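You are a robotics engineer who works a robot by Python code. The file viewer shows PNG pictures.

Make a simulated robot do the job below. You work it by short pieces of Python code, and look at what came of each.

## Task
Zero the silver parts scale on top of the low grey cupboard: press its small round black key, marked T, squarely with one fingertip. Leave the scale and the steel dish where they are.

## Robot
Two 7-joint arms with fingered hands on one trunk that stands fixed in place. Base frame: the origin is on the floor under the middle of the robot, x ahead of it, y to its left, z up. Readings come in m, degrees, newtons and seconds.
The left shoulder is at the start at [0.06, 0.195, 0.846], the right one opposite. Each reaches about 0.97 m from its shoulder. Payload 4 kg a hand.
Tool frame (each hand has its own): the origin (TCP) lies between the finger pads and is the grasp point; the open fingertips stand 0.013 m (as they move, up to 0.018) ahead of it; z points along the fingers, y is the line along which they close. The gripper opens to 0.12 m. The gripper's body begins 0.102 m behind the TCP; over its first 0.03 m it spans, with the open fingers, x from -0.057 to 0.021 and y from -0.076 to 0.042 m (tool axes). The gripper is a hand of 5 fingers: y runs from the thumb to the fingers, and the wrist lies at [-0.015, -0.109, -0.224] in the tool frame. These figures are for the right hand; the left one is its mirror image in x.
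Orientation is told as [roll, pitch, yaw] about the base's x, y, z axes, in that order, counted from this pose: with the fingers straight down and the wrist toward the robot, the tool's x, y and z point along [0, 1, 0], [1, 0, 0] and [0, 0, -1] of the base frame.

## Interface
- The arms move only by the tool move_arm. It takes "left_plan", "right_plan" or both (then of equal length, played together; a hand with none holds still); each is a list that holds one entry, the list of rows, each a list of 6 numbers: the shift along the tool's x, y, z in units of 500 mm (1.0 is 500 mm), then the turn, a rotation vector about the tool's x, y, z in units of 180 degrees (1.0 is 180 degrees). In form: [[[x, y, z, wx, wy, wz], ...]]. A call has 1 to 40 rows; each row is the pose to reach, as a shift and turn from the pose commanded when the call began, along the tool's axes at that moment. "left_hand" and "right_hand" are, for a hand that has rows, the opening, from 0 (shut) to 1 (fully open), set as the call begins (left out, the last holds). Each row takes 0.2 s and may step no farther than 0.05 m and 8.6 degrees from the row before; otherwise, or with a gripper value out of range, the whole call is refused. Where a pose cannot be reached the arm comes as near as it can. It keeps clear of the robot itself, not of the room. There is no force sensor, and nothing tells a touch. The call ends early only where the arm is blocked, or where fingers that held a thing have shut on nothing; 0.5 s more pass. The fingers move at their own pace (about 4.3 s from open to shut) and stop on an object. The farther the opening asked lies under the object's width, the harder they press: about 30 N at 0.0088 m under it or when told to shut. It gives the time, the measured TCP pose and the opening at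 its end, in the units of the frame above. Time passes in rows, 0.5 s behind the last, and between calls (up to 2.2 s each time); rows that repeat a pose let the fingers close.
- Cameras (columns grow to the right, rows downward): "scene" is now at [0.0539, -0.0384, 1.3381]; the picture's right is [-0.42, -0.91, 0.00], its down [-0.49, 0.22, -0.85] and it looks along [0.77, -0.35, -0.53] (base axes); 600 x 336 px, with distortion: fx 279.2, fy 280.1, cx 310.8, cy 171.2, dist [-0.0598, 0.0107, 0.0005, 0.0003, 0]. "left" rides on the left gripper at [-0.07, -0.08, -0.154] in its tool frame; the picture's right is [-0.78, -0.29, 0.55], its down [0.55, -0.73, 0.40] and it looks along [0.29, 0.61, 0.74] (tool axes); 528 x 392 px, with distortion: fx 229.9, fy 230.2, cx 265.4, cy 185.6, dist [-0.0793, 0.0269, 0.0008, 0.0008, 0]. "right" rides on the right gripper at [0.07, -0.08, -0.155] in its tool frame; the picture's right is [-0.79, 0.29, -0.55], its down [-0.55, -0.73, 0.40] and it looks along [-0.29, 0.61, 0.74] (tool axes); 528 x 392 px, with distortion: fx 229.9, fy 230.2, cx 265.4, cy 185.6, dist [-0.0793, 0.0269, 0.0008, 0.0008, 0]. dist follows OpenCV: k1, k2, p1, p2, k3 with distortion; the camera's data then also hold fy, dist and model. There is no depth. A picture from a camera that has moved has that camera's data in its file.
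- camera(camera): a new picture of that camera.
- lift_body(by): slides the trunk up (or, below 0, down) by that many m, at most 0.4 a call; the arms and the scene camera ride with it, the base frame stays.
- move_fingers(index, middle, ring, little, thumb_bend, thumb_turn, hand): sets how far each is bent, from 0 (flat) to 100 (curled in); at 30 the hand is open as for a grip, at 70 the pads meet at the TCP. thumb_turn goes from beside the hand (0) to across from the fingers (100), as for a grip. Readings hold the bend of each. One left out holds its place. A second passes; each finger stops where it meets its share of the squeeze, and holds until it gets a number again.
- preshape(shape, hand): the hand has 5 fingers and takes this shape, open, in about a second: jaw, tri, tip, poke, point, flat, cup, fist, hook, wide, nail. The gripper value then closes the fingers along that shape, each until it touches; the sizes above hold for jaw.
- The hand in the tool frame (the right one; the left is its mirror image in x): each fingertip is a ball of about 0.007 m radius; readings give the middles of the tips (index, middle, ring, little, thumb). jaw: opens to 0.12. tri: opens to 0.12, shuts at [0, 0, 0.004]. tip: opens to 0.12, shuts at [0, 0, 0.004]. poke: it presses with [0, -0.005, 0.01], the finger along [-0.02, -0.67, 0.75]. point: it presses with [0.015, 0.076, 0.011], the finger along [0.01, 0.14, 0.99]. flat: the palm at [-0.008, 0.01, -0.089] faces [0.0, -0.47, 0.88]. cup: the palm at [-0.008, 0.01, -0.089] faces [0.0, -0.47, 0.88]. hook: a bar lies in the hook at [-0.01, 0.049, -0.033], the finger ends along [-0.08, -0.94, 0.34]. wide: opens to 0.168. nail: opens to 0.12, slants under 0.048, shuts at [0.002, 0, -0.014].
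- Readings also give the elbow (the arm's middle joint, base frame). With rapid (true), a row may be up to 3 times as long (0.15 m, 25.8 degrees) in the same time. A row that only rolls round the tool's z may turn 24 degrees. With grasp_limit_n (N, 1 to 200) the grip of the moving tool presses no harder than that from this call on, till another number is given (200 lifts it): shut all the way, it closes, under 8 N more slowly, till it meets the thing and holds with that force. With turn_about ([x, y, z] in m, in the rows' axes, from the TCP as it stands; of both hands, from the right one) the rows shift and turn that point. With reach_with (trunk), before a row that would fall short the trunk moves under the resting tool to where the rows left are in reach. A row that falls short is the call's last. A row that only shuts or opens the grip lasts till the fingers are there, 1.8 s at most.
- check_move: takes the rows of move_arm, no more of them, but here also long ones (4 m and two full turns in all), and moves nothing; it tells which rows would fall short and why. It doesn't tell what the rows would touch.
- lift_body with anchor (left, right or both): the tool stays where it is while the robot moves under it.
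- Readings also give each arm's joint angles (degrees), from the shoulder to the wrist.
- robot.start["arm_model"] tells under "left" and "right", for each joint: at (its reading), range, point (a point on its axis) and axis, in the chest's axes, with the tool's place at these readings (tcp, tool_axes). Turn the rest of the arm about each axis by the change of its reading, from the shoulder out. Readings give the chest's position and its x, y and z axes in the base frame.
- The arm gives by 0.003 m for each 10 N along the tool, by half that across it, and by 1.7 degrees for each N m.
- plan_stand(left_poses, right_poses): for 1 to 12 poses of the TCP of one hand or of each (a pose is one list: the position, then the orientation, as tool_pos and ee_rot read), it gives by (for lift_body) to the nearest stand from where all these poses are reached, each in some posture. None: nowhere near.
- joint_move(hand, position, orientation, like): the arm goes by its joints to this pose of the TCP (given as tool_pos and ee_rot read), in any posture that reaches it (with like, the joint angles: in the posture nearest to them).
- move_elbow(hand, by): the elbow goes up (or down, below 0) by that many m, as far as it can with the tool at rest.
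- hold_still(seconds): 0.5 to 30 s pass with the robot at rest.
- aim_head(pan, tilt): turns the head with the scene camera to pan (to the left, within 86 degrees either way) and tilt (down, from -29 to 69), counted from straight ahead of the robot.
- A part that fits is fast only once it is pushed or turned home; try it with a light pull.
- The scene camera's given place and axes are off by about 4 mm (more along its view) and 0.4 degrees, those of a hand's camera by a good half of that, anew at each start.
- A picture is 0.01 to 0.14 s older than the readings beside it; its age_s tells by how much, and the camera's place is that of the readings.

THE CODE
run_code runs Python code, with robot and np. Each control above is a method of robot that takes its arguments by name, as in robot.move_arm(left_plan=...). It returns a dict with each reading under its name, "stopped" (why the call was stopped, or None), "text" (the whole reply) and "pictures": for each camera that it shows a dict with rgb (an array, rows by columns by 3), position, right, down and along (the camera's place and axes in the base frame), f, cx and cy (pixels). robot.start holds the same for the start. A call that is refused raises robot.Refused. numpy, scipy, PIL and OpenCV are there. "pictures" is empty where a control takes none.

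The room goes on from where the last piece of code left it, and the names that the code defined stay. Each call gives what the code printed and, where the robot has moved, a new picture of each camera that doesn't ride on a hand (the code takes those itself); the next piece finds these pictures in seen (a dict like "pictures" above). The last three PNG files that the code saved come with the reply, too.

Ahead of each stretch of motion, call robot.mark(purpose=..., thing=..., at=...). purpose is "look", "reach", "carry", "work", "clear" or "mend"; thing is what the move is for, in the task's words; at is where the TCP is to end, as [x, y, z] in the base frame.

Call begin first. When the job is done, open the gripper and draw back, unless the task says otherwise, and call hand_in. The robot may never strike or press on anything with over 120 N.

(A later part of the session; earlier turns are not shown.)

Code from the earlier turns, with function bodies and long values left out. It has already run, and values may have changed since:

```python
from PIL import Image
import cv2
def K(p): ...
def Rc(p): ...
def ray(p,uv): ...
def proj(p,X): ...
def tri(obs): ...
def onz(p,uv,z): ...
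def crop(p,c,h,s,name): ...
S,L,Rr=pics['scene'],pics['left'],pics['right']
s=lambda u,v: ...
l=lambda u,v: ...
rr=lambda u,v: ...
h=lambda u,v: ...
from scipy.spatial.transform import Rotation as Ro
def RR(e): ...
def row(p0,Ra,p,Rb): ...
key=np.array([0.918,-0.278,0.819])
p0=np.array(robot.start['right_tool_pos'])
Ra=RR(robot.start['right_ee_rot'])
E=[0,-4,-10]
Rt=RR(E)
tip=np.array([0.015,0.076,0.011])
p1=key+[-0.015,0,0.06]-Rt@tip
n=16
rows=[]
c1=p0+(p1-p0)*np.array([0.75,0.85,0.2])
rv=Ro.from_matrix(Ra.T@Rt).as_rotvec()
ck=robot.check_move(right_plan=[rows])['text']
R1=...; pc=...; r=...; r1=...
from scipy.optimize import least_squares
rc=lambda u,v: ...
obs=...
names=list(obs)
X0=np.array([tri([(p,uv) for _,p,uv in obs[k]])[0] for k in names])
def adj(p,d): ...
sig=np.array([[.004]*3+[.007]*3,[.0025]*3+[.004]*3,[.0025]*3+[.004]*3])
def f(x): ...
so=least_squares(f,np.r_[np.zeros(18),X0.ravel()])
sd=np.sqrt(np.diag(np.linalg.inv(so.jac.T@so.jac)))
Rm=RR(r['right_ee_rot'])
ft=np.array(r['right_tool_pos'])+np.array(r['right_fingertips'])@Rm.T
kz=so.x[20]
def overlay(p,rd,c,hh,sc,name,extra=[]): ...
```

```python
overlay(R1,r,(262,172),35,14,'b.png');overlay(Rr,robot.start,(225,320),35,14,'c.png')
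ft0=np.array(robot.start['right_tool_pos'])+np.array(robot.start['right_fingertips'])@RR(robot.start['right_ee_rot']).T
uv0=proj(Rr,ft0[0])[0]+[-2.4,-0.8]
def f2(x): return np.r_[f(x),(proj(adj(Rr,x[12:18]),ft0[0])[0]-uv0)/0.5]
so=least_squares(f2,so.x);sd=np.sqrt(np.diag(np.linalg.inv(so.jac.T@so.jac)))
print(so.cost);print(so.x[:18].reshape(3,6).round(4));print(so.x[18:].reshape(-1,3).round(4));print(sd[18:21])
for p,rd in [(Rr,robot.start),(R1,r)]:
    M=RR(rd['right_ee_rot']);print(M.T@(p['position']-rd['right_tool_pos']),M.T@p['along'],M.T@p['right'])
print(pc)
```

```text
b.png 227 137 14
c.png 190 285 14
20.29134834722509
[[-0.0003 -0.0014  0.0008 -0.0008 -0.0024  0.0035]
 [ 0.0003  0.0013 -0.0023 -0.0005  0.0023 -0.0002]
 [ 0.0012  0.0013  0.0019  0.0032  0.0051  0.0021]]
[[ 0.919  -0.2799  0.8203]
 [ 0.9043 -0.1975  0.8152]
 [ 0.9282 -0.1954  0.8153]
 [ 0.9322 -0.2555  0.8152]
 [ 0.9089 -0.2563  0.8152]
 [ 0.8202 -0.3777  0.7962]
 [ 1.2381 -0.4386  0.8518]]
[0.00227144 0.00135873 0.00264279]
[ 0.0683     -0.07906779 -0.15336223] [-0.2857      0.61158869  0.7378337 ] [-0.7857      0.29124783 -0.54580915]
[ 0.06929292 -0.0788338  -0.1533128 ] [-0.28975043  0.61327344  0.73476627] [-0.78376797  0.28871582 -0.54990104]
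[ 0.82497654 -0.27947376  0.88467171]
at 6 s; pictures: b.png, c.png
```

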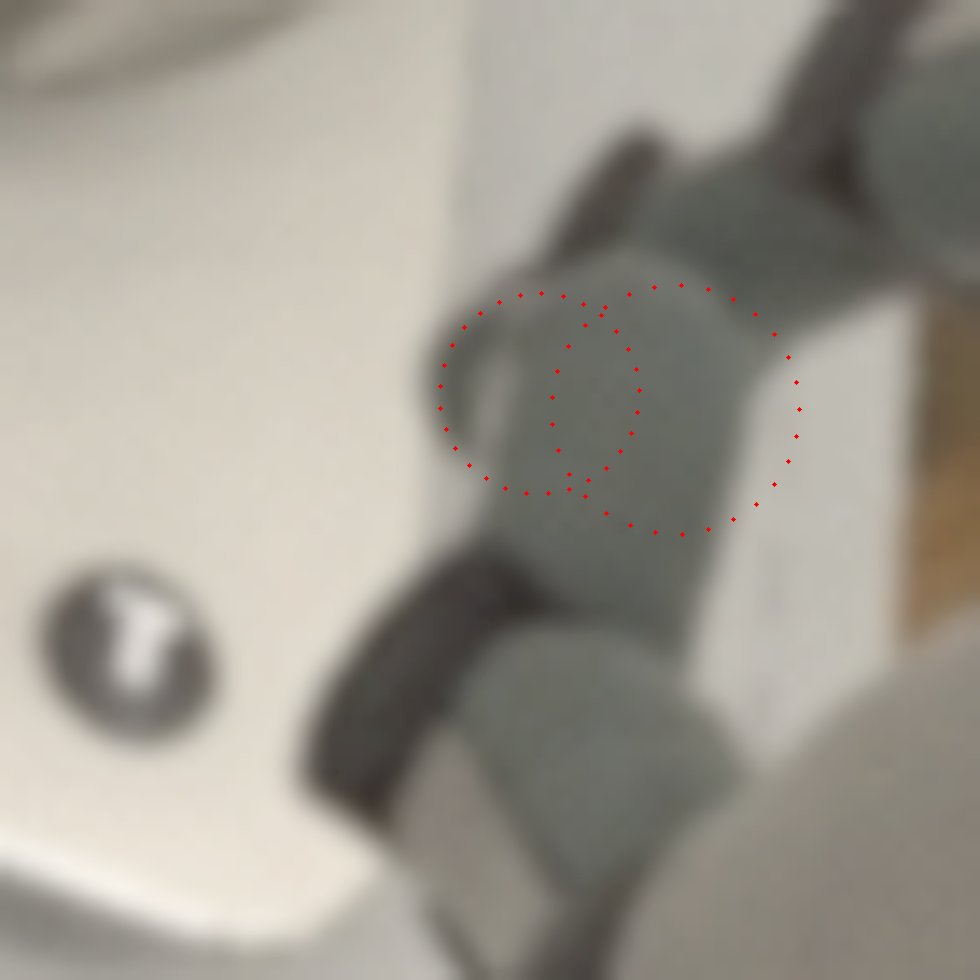

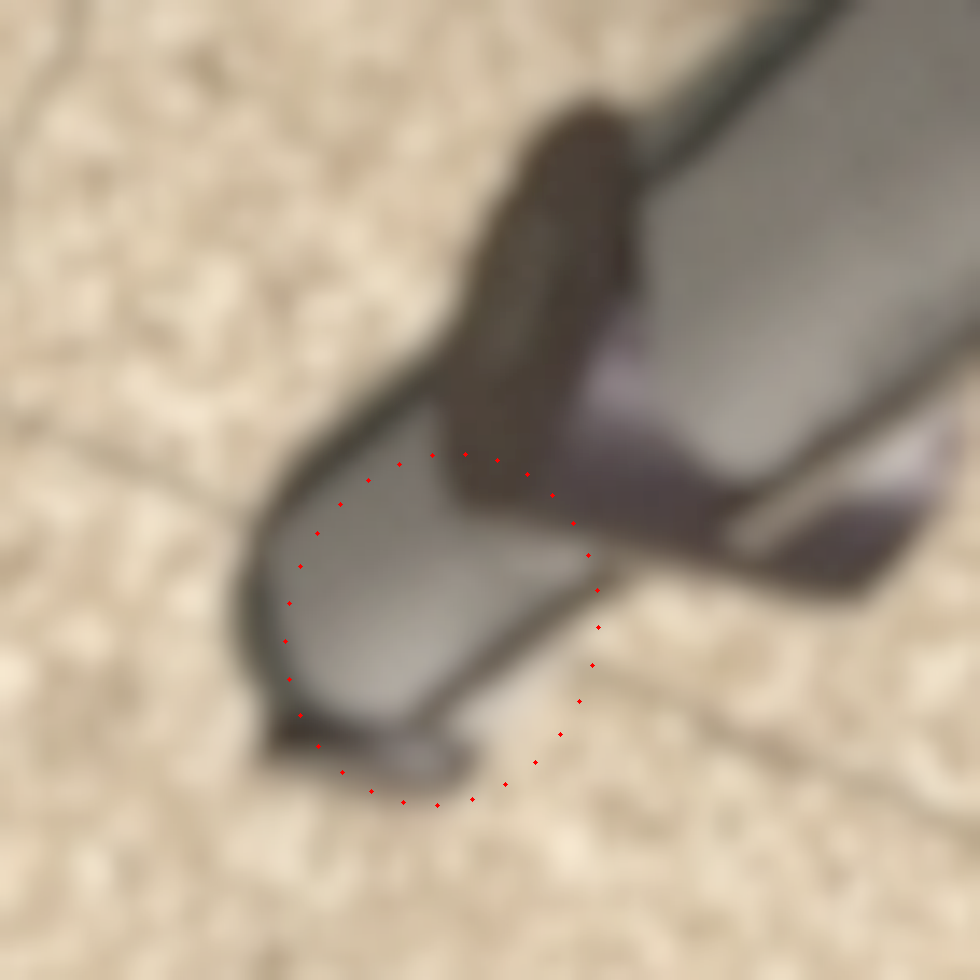

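```python
key=np.array([0.919,-0.2795,0.820]);ball=np.array([0.0152,0.075,0.0045])
def tcp(hh): return key+[0,0,0.007+hh]-Rt@ball
p2=tcp(0.011);c=np.array([p2[0],p2[1],pc[2]-0.02]);rows=[]
for i in range(1,7):
    t=i/6;u=t*t*(3-2*t);rows.append(row(pc,Rt,(1-u)**2*pc+2*u*(1-u)*c+u*u*p2,Rt))
robot.mark(purpose='reach',thing='the T key of the parts scale',at=list(map(float,p2)))
r2=robot.move_arm(right_plan=[rows]);pc=p2.copy()
def show(rd):
    print(rd['stopped'],rd['t'],rd['right_tool_pos'],pc.round(4),rd['right_ee_rot'],rd['right_fingertips'][0],rd['right_bend'])
    print('ball',(np.array(rd['right_tool_pos'])+RR(rd['right_ee_rot'])@rd['right_fingertips'][0]).round(4))
    A=robot.camera(camera='right')['pictures']['right'];B=robot.camera(camera='left')['pictures']['left']
    overlay(adj(A,so.x[12:18]),rd,(255,168),35,14,'b.png',[key]);overlay(adj(B,so.x[6:12]),rd,(378,52),30,16,'c.png',[key])
    Image.fromarray(A['rgb']).resize((1056,784),Image.BICUBIC).save('r.png');return A,B
R2,L2=show(r2)
```

```text
None 7.6 [0.8407, -0.2826, 0.8396] [ 0.8424 -0.2814  0.8373] [0.2, -3.9, -9.9] [0.0154, 0.0748, 0.0048] [25.0, 100.0, 100.0, 100.0, 99.0, 88.0]
ball [ 0.9172 -0.2803  0.84  ]
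b.png 220 133 14
c.png 348 22 16
at 8 s; pictures: scene, b.png, c.png, r.png
```

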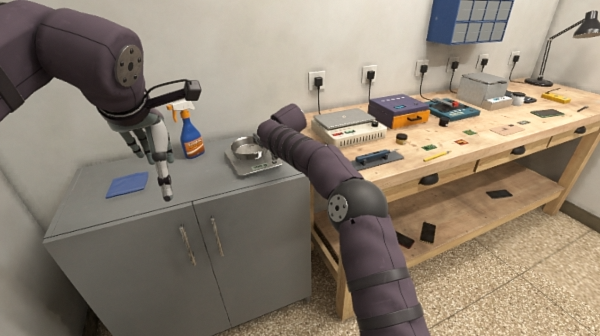

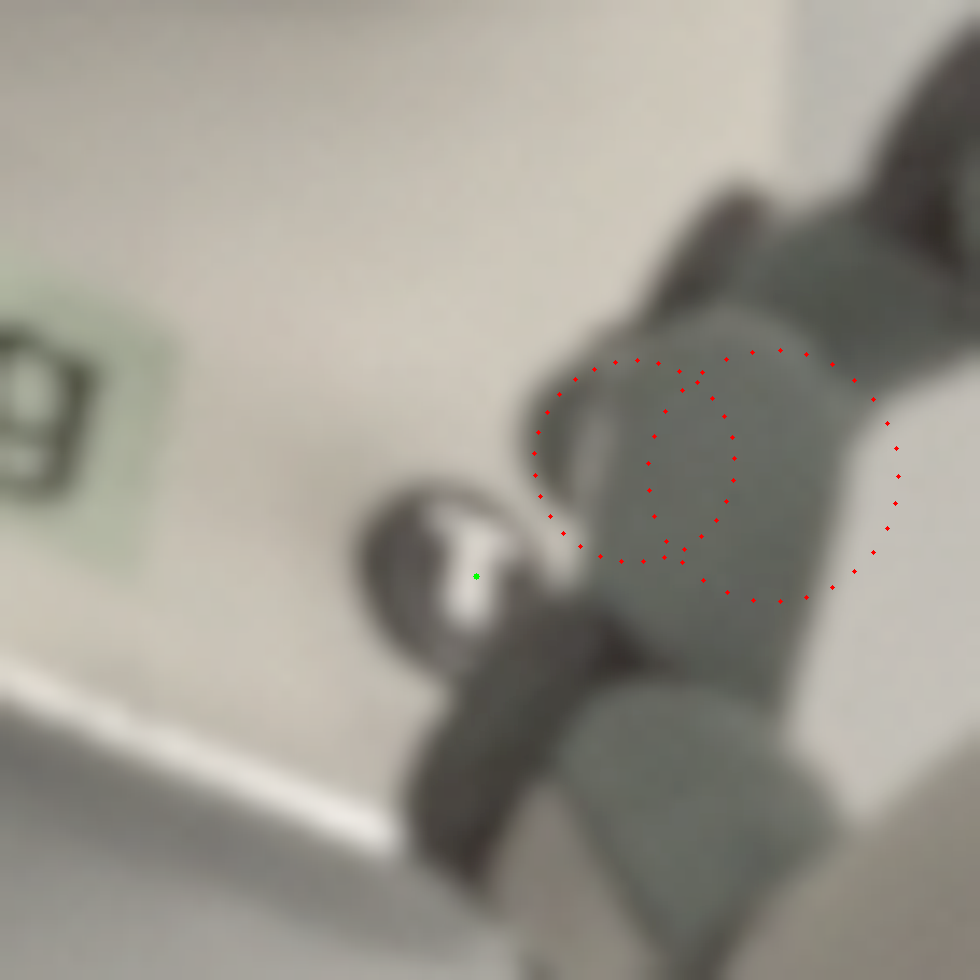

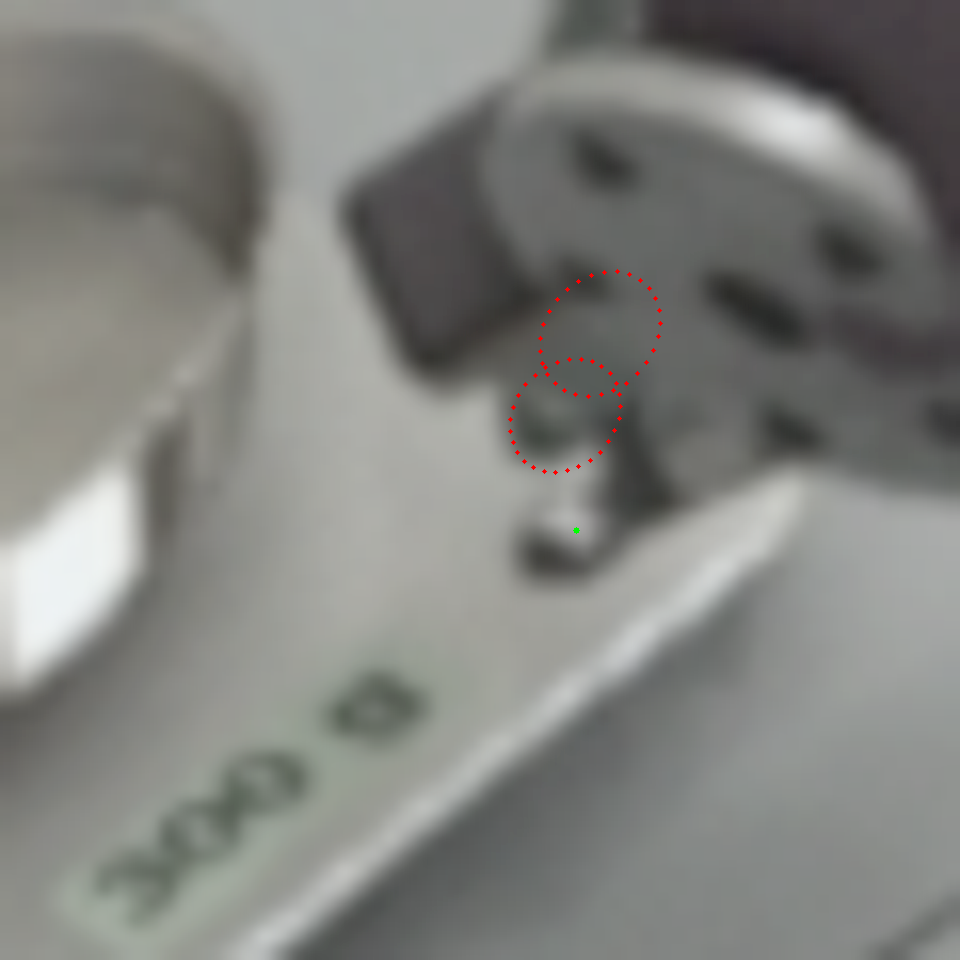

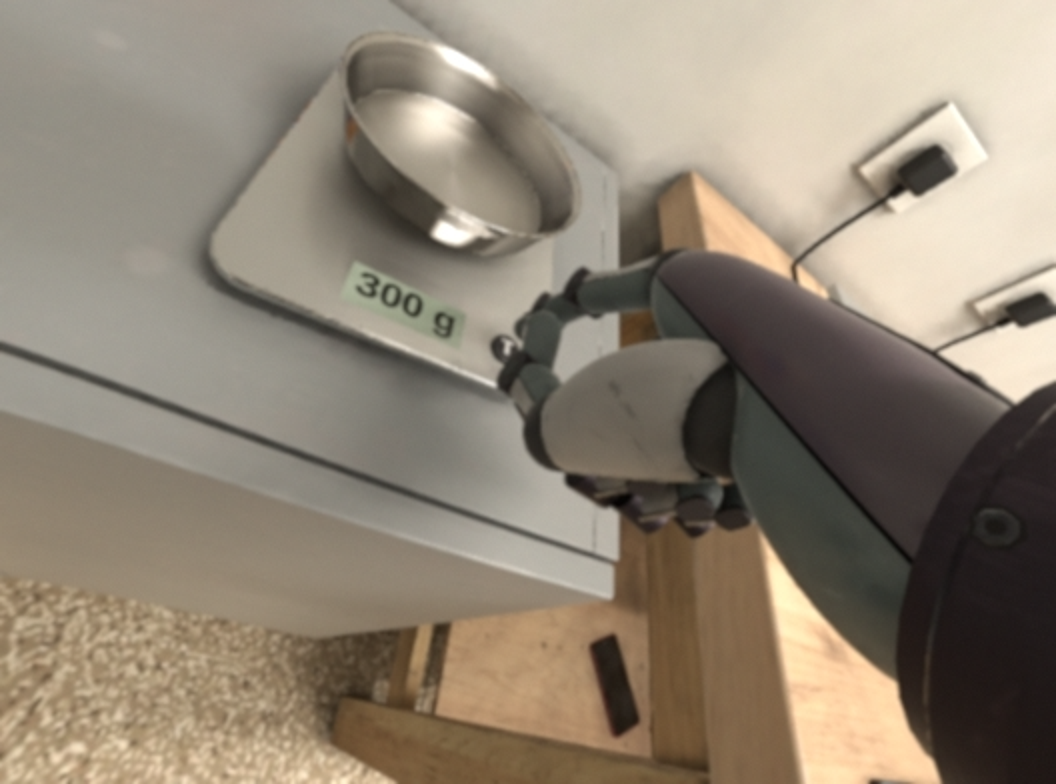

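```python
p3=pc+[0.0013,0.0005,-0.0158]
rows=[row(pc,Rt,pc+np.array([0.0013*a,0.0005*a,-d]),Rt) for a,d in [(.5,.003),(1,.0075),(1,.0115),(1,.014),(1,.0158)]]
robot.mark(purpose='work',thing='the T key of the parts scale',at=list(map(float,p3)))
r3=robot.move_arm(right_plan=[rows]);pc=p3.copy()
R3,L3=show(r3)
```

```text
None 9.2 [0.8431, -0.2808, 0.8236] [ 0.8437 -0.2809  0.8215] [0.2, -4.2, -9.9] [0.0154, 0.0748, 0.0048] [25.0, 100.0, 100.0, 100.0, 99.0, 88.0]
ball [ 0.9196 -0.2785  0.8243]
b.png 220 133 14
c.png 348 22 16
at 9 s; pictures: scene, b.png, c.png, r.png
```

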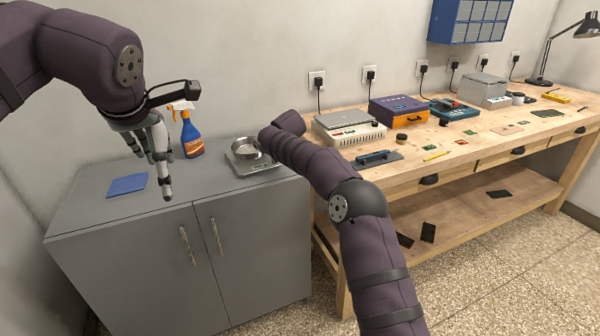

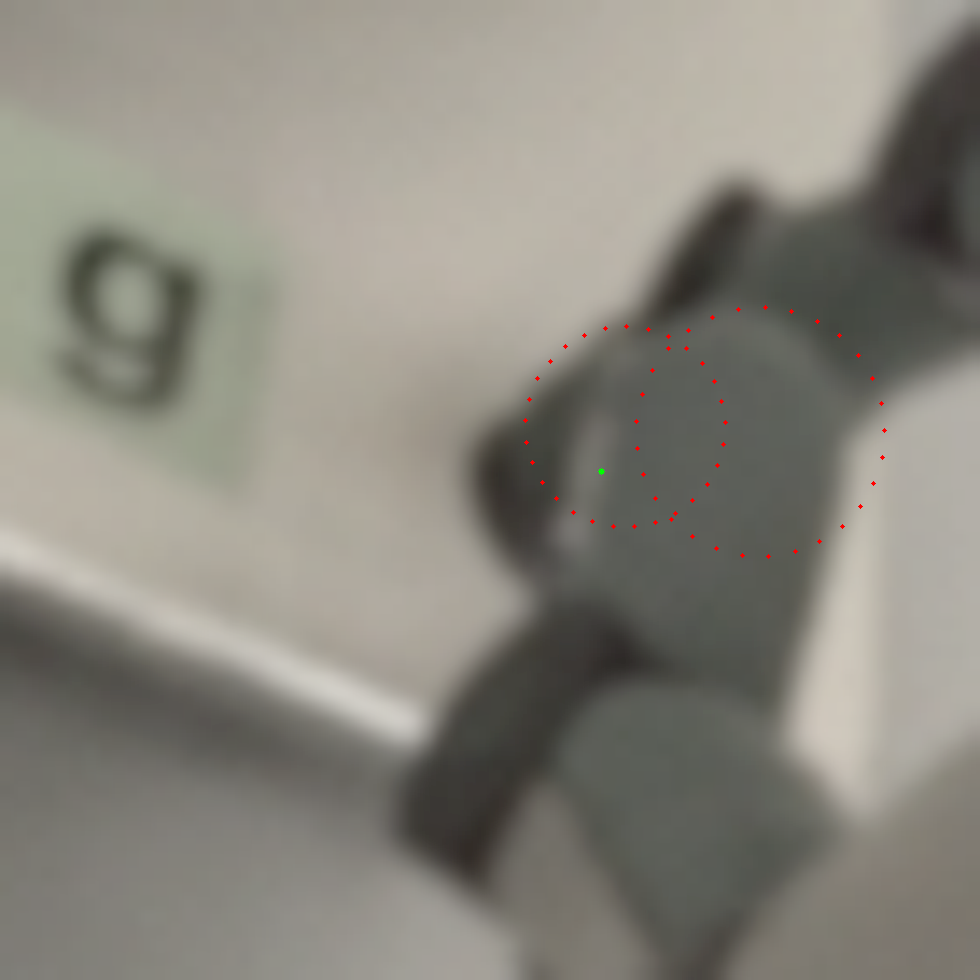

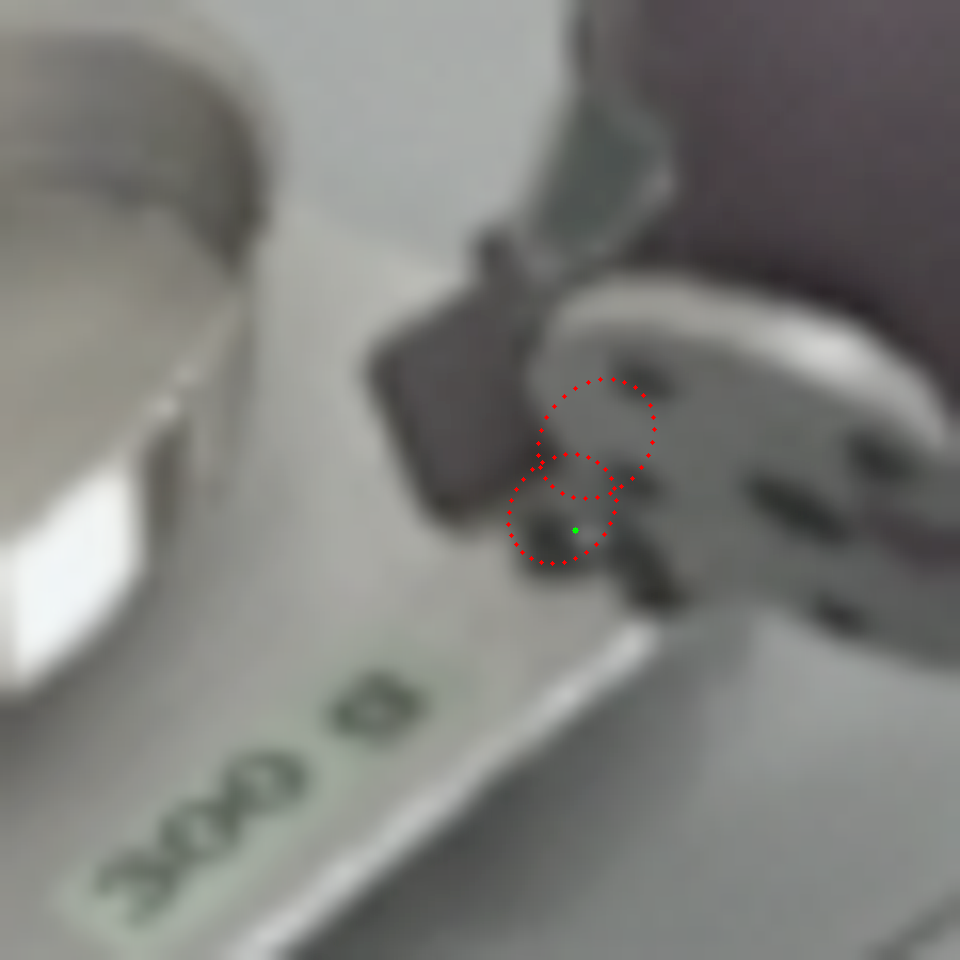

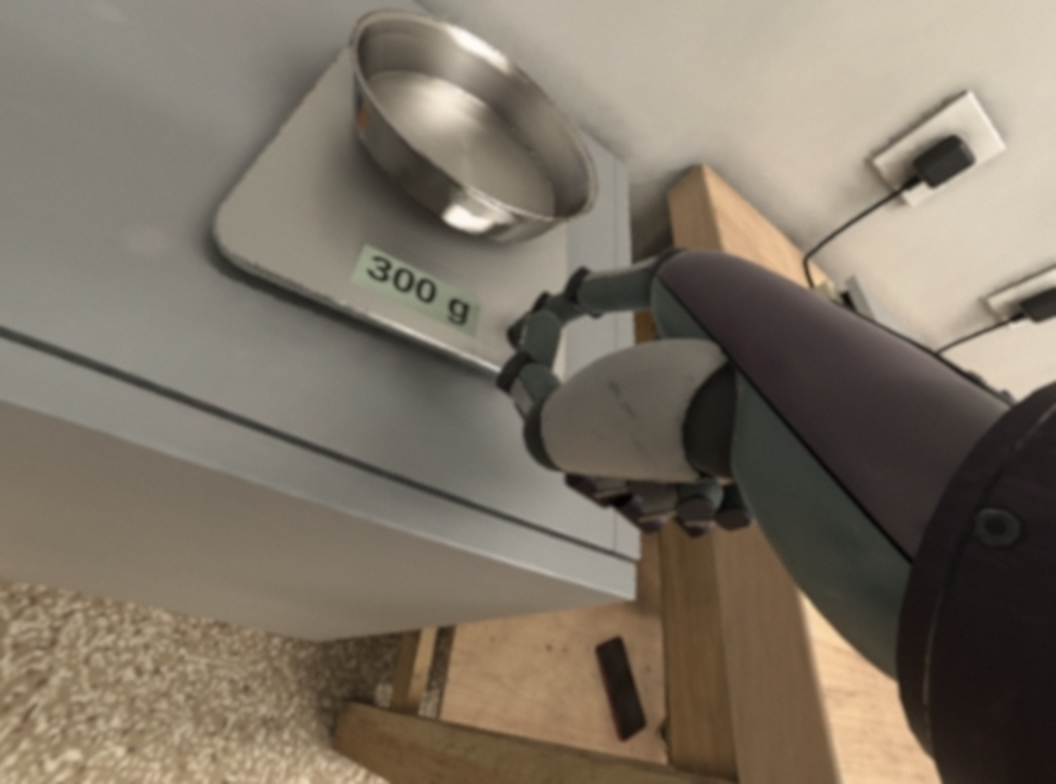

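```python
ims=[]
for P in (R2,R3):
    a=np.array(Image.fromarray(P['rgb']).crop((240,140,284,190)).resize((44*14,50*14),Image.BICUBIC)).astype(float)
    a=a/a[20:100,20:100].mean()*200;ims.append((255*(np.clip(a,0,255)/255)**.6).astype(np.uint8))
Image.fromarray(np.hstack(ims)).save('a.png')
# plate rectified from three views
out=[]
xs=np.arange(0.96,0.88,-0.0002);ys=np.arange(-0.18,-0.32,-0.0002)
G=np.array([[x,y,0.8152] for x in xs for y in ys])
for P in (R1,R2,R3):
    uv=proj(adj(P,so.x[12:18]),G).reshape(len(xs),len(ys),2).astype(np.float32)
    out.append(cv2.remap(P['rgb'],uv[...,0],uv[...,1],cv2.INTER_CUBIC))
Image.fromarray(np.vstack(out)).save('b.png')
print(r2['text'],r3['text'])
```

```text
t: 7.6
left_tool_pos: [0.5477, 0.0265, 1.0672]
left_ee_rot: [0.0, 0.2, 0.1]
left_finger_gap: 0.1197
left_shape: jaw
left_bend: [30.0, 30.0, 30.0, 30.0, 30.0, 97.0]
left_fingertips: [[-0.0061, 0.0668, 0.0045], [0.0108, 0.0669, 0.0058], [0.0281, 0.0675, -0.0001], [0.0435, 0.0691, -0.0183], [-0.0003, -0.0673, 0.0024]]
left_joint angles: [-8.8, 17.9, 32.8, 67.6, 133.1, -78.6, -146.1]
left_elbow: [0.1929, 0.268, 1.1661]
right_tool_pos: [0.8407, -0.2826, 0.8396]
right_ee_rot: [0.2, -3.9, -9.9]
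right_finger_gap: 0.0001
right_shape: point
right_bend: [25.0, 100.0, 100.0, 100.0, 99.0, 88.0]
right_fingertips: [[0.0154, 0.0748, 0.0048], [-0.0105, -0.0106, -0.0685], [-0.0235, -0.0122, -0.0749], [-0.0378, -0.0123, -0.0786], [0.0195, 0.0461, -0.0302]]
right_joint angles: [-0.8, 48.7, 7.5, 50.3, -43.0, 45.8, 26.9]
right_elbow: [0.3518, -0.2578, 1.0403]
right joints allow a turn about the tool's z of: [40.0, -30.0]
trunk travel left (down, up): [-0.268, 0.322]
chest position: [0.0022, -0.0007, 0.8461]
chest axes: [[1.0, 0.0, -0.0025], [0.0, 1.0, 0.0003], [0.0025, -0.0003, 1.0]]
head pan, tilt: [-24.5, 32.2] t: 9.2
left_tool_pos: [0.5476, 0.0265, 1.0672]
left_ee_rot: [0.0, 0.2, 0.1]
left_finger_gap: 0.1197
left_shape: jaw
left_bend: [30.0, 30.0, 30.0, 30.0, 30.0, 97.0]
left_fingertips: [[-0.0061, 0.0668, 0.0045], [0.0108, 0.0669, 0.0058], [0.0281, 0.0675, -0.0001], [0.0435, 0.0691, -0.0183], [-0.0003, -0.0673, 0.0024]]
left_joint angles: [-8.8, 17.9, 32.8, 67.6, 133.1, -78.6, -146.1]
left_elbow: [0.1929, 0.268, 1.1661]
right_tool_pos: [0.8431, -0.2808, 0.8236]
right_ee_rot: [0.2, -4.2, -9.9]
right_finger_gap: 0.0001
right_shape: point
right_bend: [25.0, 100.0, 100.0, 100.0, 99.0, 88.0]
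right_fingertips: [[0.0154, 0.0748, 0.0048], [-0.0105, -0.0106, -0.0685], [-0.0235, -0.0122, -0.0749], [-0.0378, -0.0123, -0.0786], [0.0195, 0.0461, -0.0302]]
right_joint angles: [-0.8, 48.8, 6.3, 52.7, -43.2, 43.1, 28.3]
right_elbow: [0.3487, -0.2565, 1.0395]
right joints allow a turn about the tool's z of: [40.0, -30.0]
trunk travel left (down, up): [-0.268, 0.322]
chest position: [0.002, -0.0006, 0.8461]
chest axes: [[1.0, 0.0, -0.0023], [0.0, 1.0, 0.0002], [0.0023, -0.0002, 1.0]]
head pan, tilt: [-24.5, 32.2]
at 9 s; pictures: a.png, b.png
```

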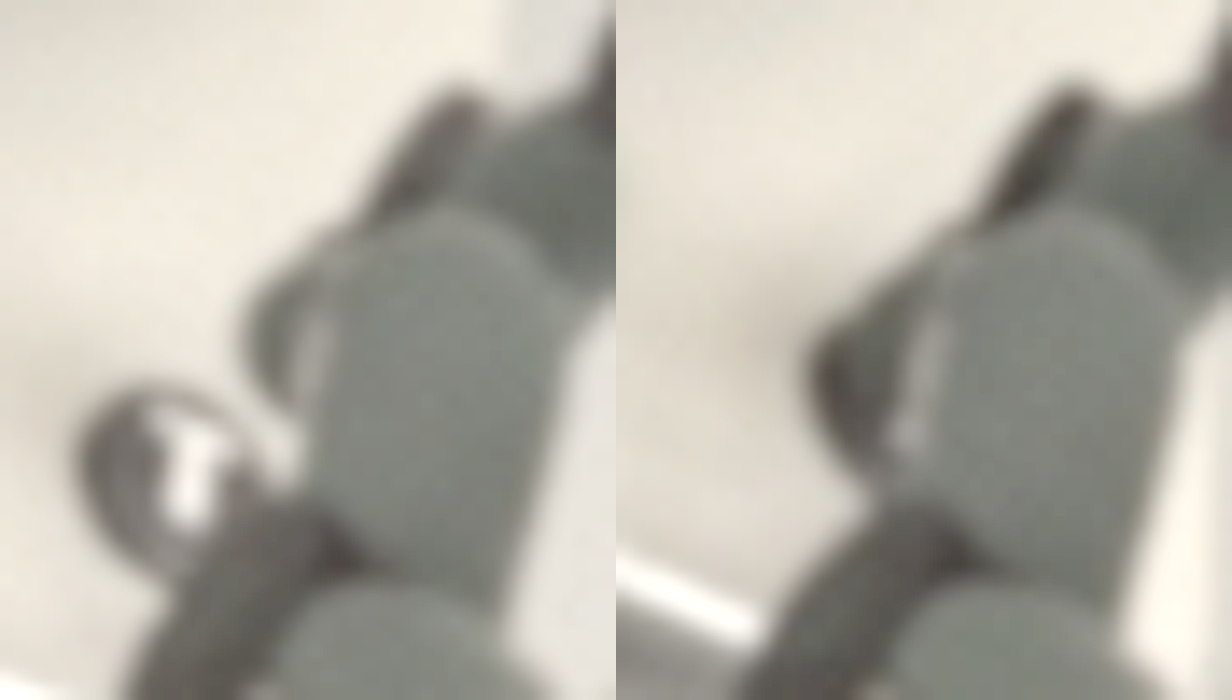

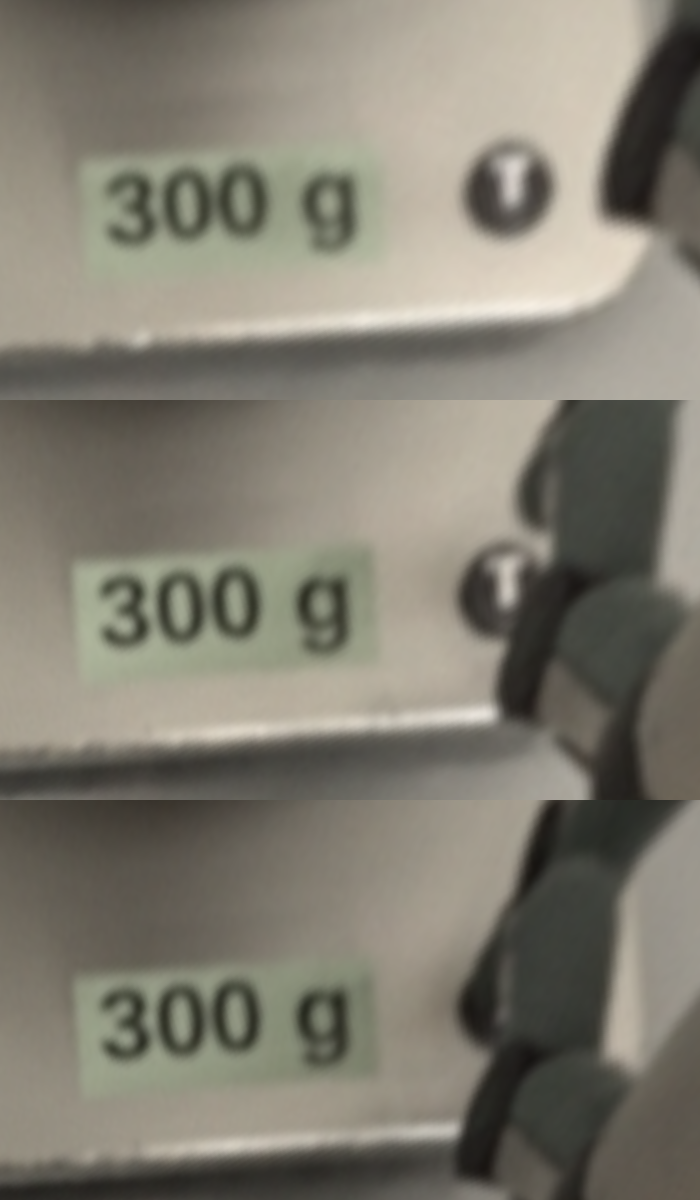

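```python
p4=pc+[0,0,-0.003]
robot.mark(purpose='work',thing='the T key of the parts scale',at=list(map(float,p4)))
r4=robot.move_arm(right_plan=[[row(pc,Rt,(pc+p4)/2,Rt),row(pc,Rt,p4,Rt)]]);pc=p4.copy()
R4,L4=show(r4);print(r4['chest axes'],r4['right_joint angles'])
```

```text
None 9.9 [0.8434, -0.2802, 0.8205] [ 0.8437 -0.2809  0.8185] [0.2, -4.3, -9.9] [0.0154, 0.0748, 0.0048] [25.0, 100.0, 100.0, 100.0, 99.0, 88.0]
ball [ 0.9199 -0.2779  0.8214]
b.png 220 133 14
c.png 348 22 16
[[1.0, 0.0, -0.0022], [0.0, 1.0, 0.0002], [0.0022, -0.0002, 1.0]] [-0.7, 48.7, 6.1, 53.3, -43.2, 42.5, 28.5]
at 10 s; pictures: scene, b.png, c.png, r.png
```

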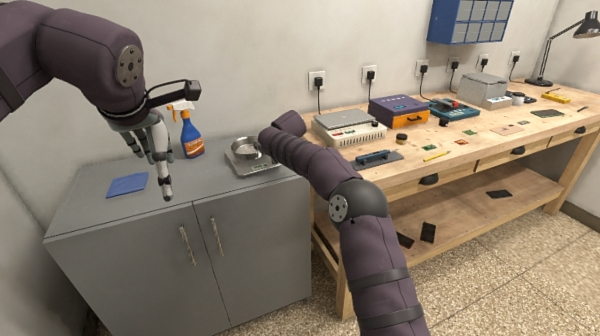

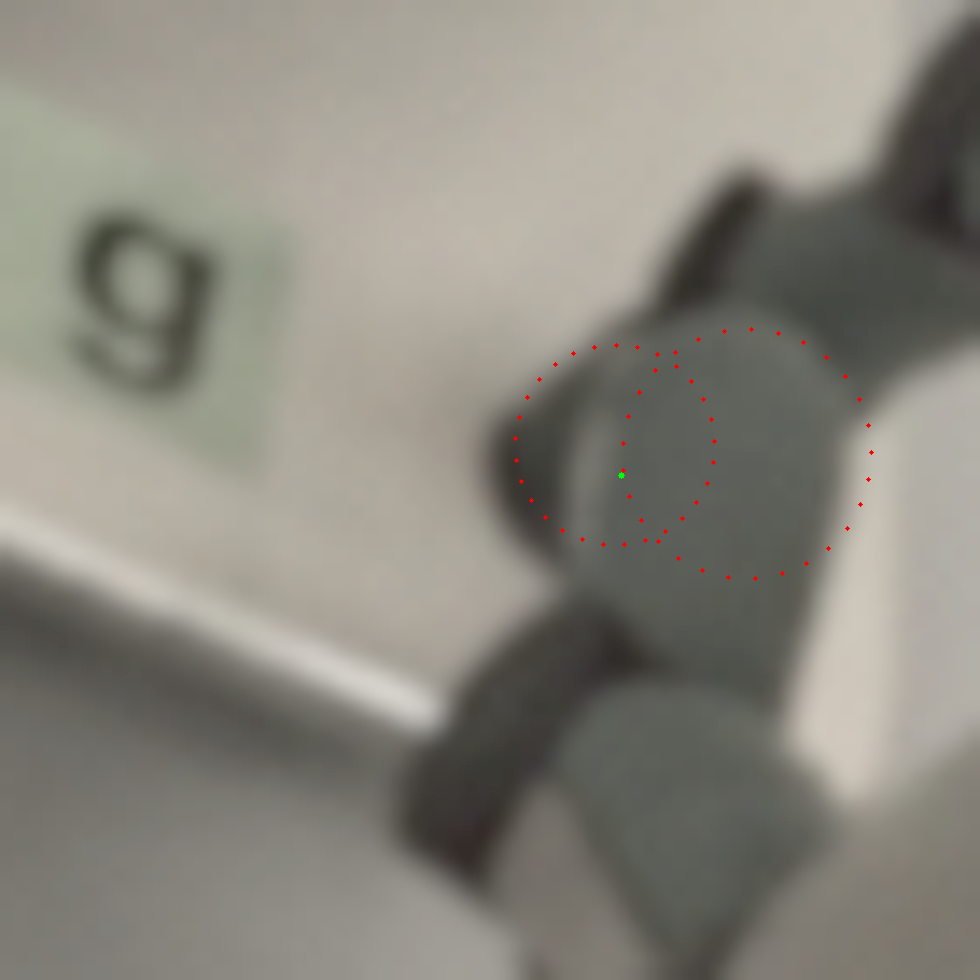

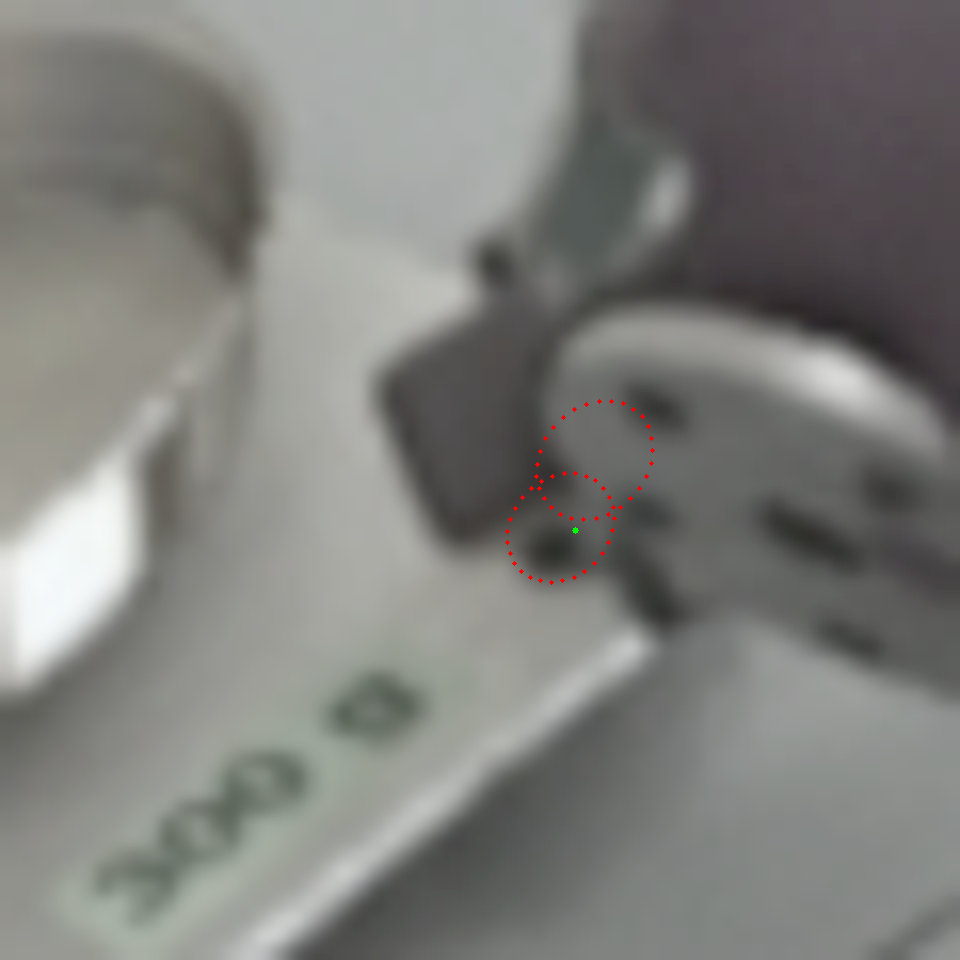

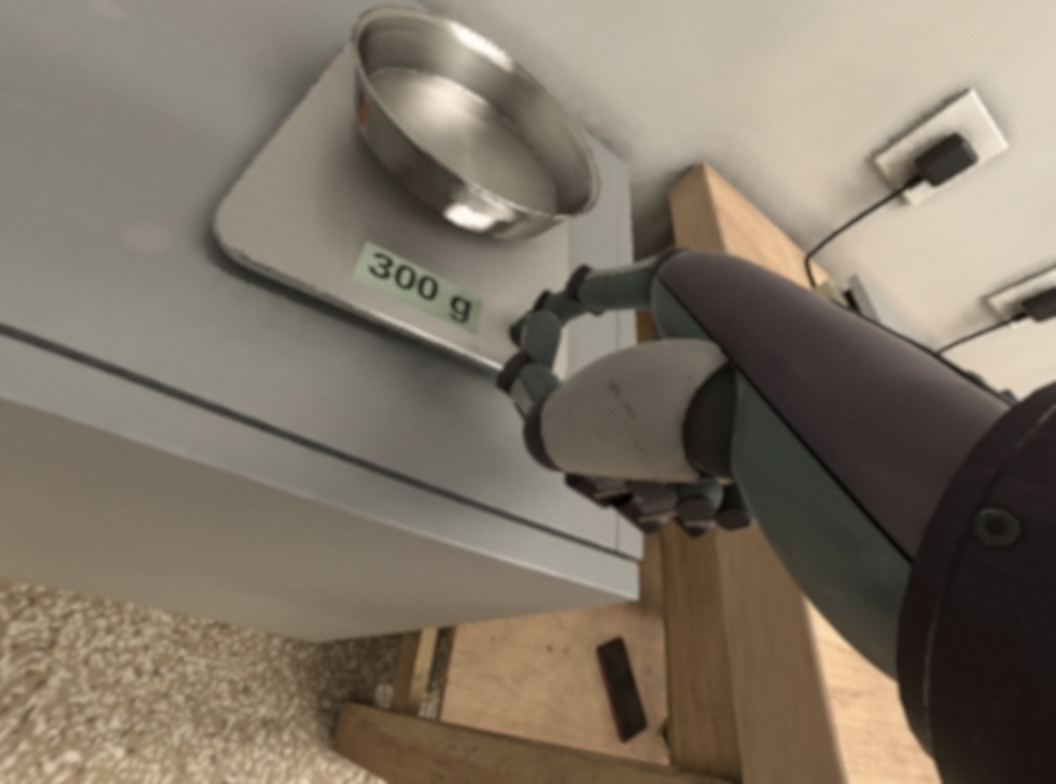

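```python
def g(P,b): return cv2.cvtColor(P['rgb'],cv2.COLOR_RGB2GRAY).astype(np.float32)[b[1]:b[3],b[0]:b[2]]
def sh(A,B,b):
    w=np.eye(2,3,dtype=np.float32);w[:,2]=4
    c,w=cv2.findTransformECC(g(A,b),g(B,(b[0]-4,b[1]-4,b[2]+4,b[3]+4)),w,cv2.MOTION_TRANSLATION,(3,100,1e-6),None,1);return round(c,3),(w[:,2]-4).round(2)
for P in (R3,R4): print(sh(R2,P,(262,142,276,154)),sh(R2,P,(284,130,300,146)))
print(sh(R3,R4,(262,142,280,154)),sh(R3,R4,(180,120,242,168)))
for P in (L3,L4): print('scale',sh(L2,P,(305,25,365,100)))
ims=[]
for P in (R2,R3,R4):
    a=np.array(Image.fromarray(P['rgb']).crop((245,125,305,185)).resize((540,540),Image.BICUBIC)).astype(float)
    a=a/a[20:100,20:100].mean()*200;ims.append((255*(np.clip(a,0,255)/255)**.6).astype(np.uint8))
Image.fromarray(np.hstack(ims)).save('a.png')
```

```text
(0.998, array([-0.1 , -0.22], dtype=float32)) (0.999, array([-0.08, -0.14], dtype=float32))
(0.997, array([ 0.52, -1.06], dtype=float32)) (0.998, array([ 0.67, -1.35], dtype=float32))
(0.999, array([ 0.63, -0.87], dtype=float32)) (0.995, array([ 0.85, -1.36], dtype=float32))
scale (0.998, array([ 0.03, -0.02], dtype=float32))
scale (0.998, array([-0.02, -0.02], dtype=float32))
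at 10 s; pictures: a.png
```

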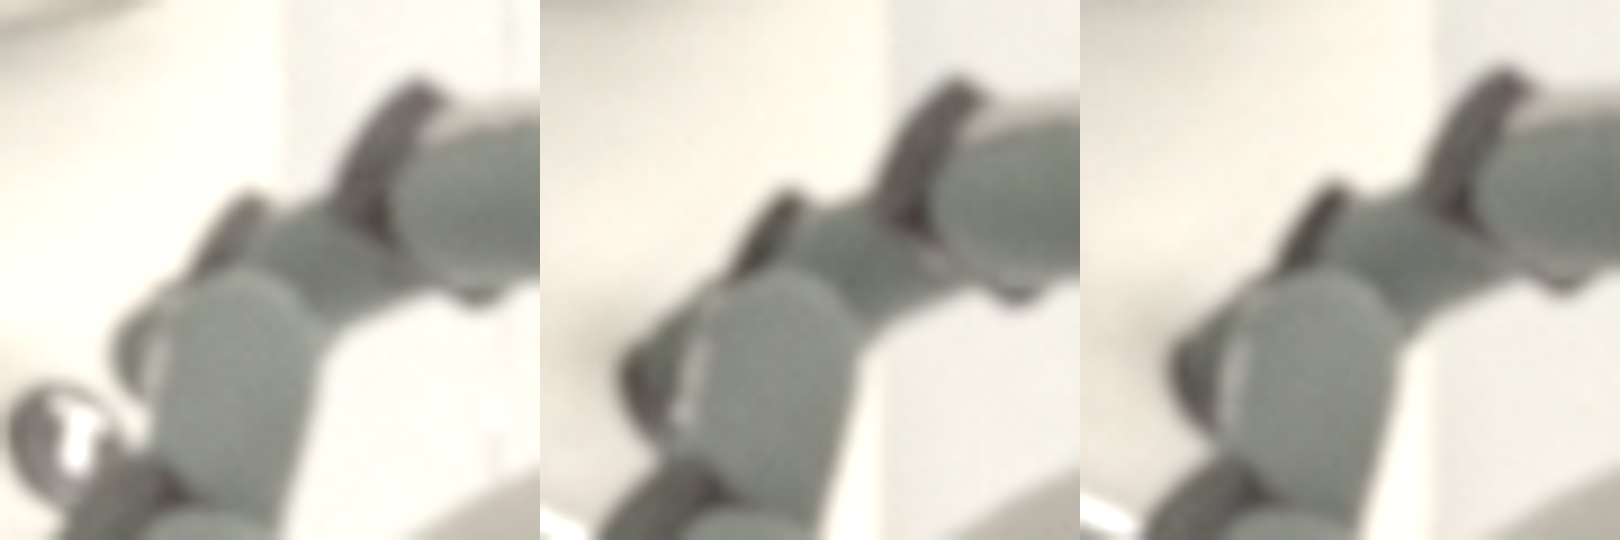

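```python
p5=pc+[0,0,-0.003]
robot.mark(purpose='work',thing='the T key of the parts scale',at=list(map(float,p5)))
r5=robot.move_arm(right_plan=[[row(pc,Rt,(pc+p5)/2,Rt),row(pc,Rt,p5,Rt)]]);pc=p5.copy()
R5,L5=show(r5);print(r5['chest axes'],r5['right_joint angles'])
print(sh(R4,R5,(262,142,280,154)),sh(R4,R5,(180,120,242,168)) if 0 else '',sh(L2,L5,(305,25,350,70)))
```

```text
None 10.4 [0.8426, -0.281, 0.8212] [ 0.8437 -0.2809  0.8155] [0.3, -4.6, -9.8] [0.0147, 0.0765, 0.0039] [24.0, 100.0, 100.0, 100.0, 99.0, 88.0]
ball [ 0.9205 -0.2795  0.8235]
b.png 220 133 14
c.png 348 22 16
[[1.0, 0.0, -0.0018], [0.0, 1.0, 0.0001], [0.0018, -0.0001, 1.0]] [-0.8, 48.5, 5.8, 53.8, -43.4, 41.8, 28.9]
(0.999, array([-0.28,  0.83], dtype=float32))  (0.997, array([0.06, 0.02], dtype=float32))
at 10 s; pictures: scene, b.png, c.png, r.png
```

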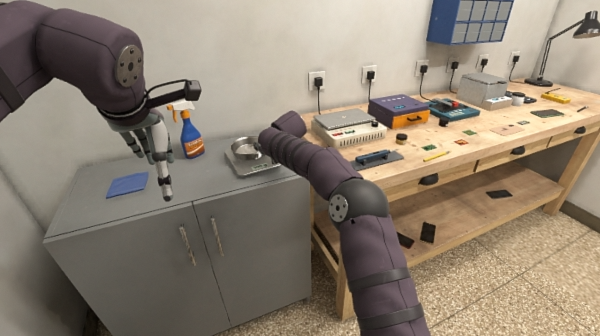

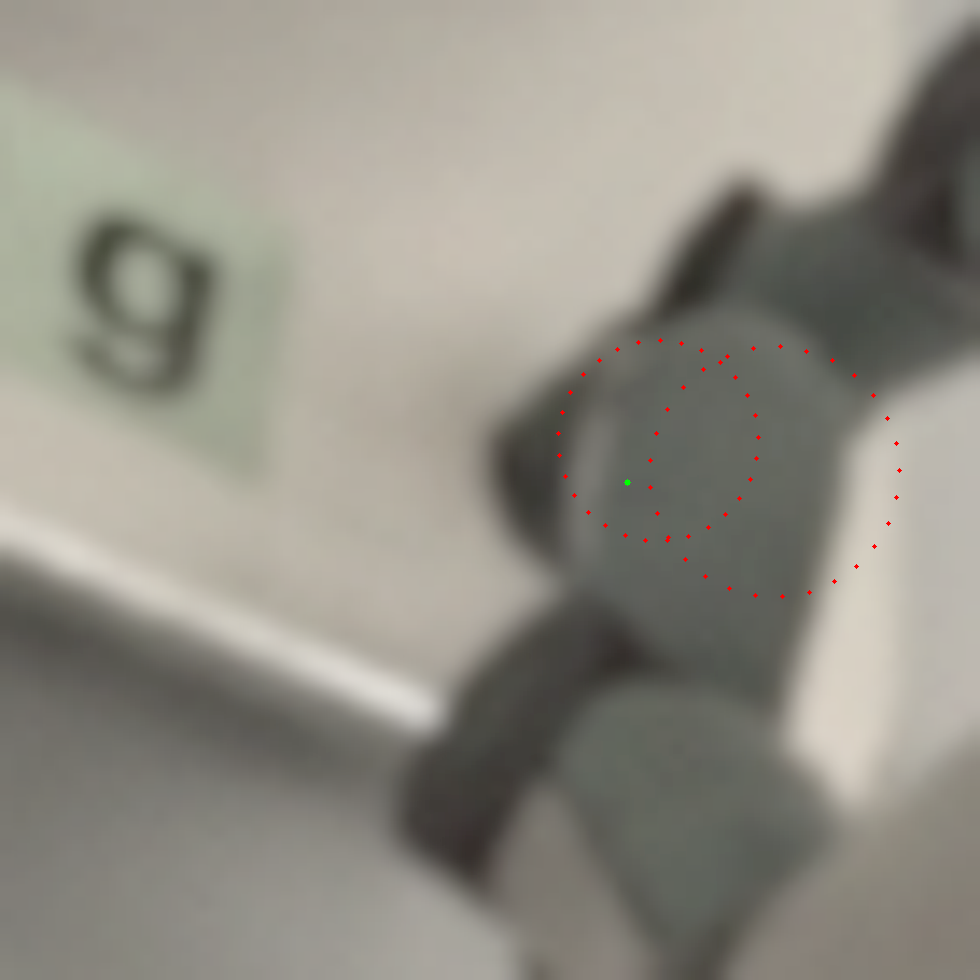

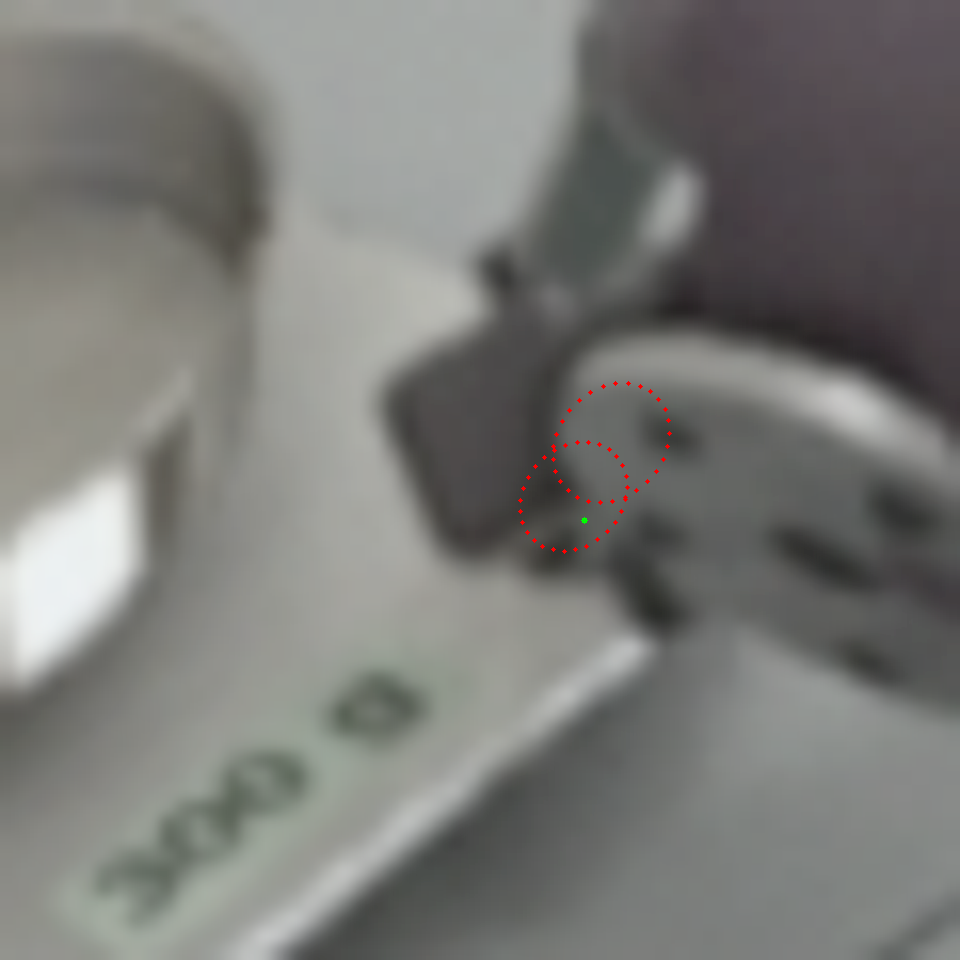

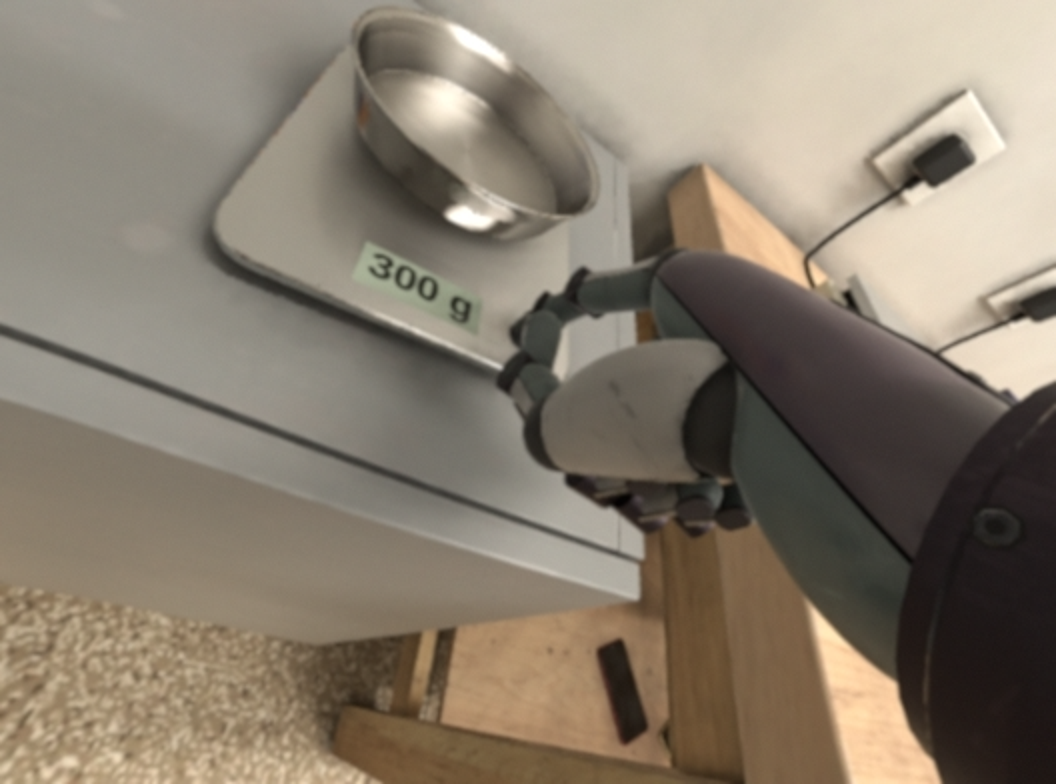

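```python
p6=pc+[0,0,0.04]
robot.mark(purpose='clear',thing='the T key of the parts scale',at=list(map(float,p6)))
r6=robot.move_arm(right_plan=[[row(pc,Rt,pc+[0,0,d],Rt) for d in (.006,.018,.032,.04)]]);pc=p6.copy()
R6,L6=show(r6)
```

```text
None 11.6 [0.8429, -0.2813, 0.8564] [ 0.8437 -0.2809  0.8555] [0.2, -4.0, -9.8] [0.015, 0.0746, 0.0042] [25.0, 100.0, 100.0, 100.0, 99.0, 88.0]
ball [ 0.9191 -0.2792  0.8575]
b.png 220 133 14
c.png 348 22 16
at 12 s; pictures: scene, b.png, c.png, r.png
```

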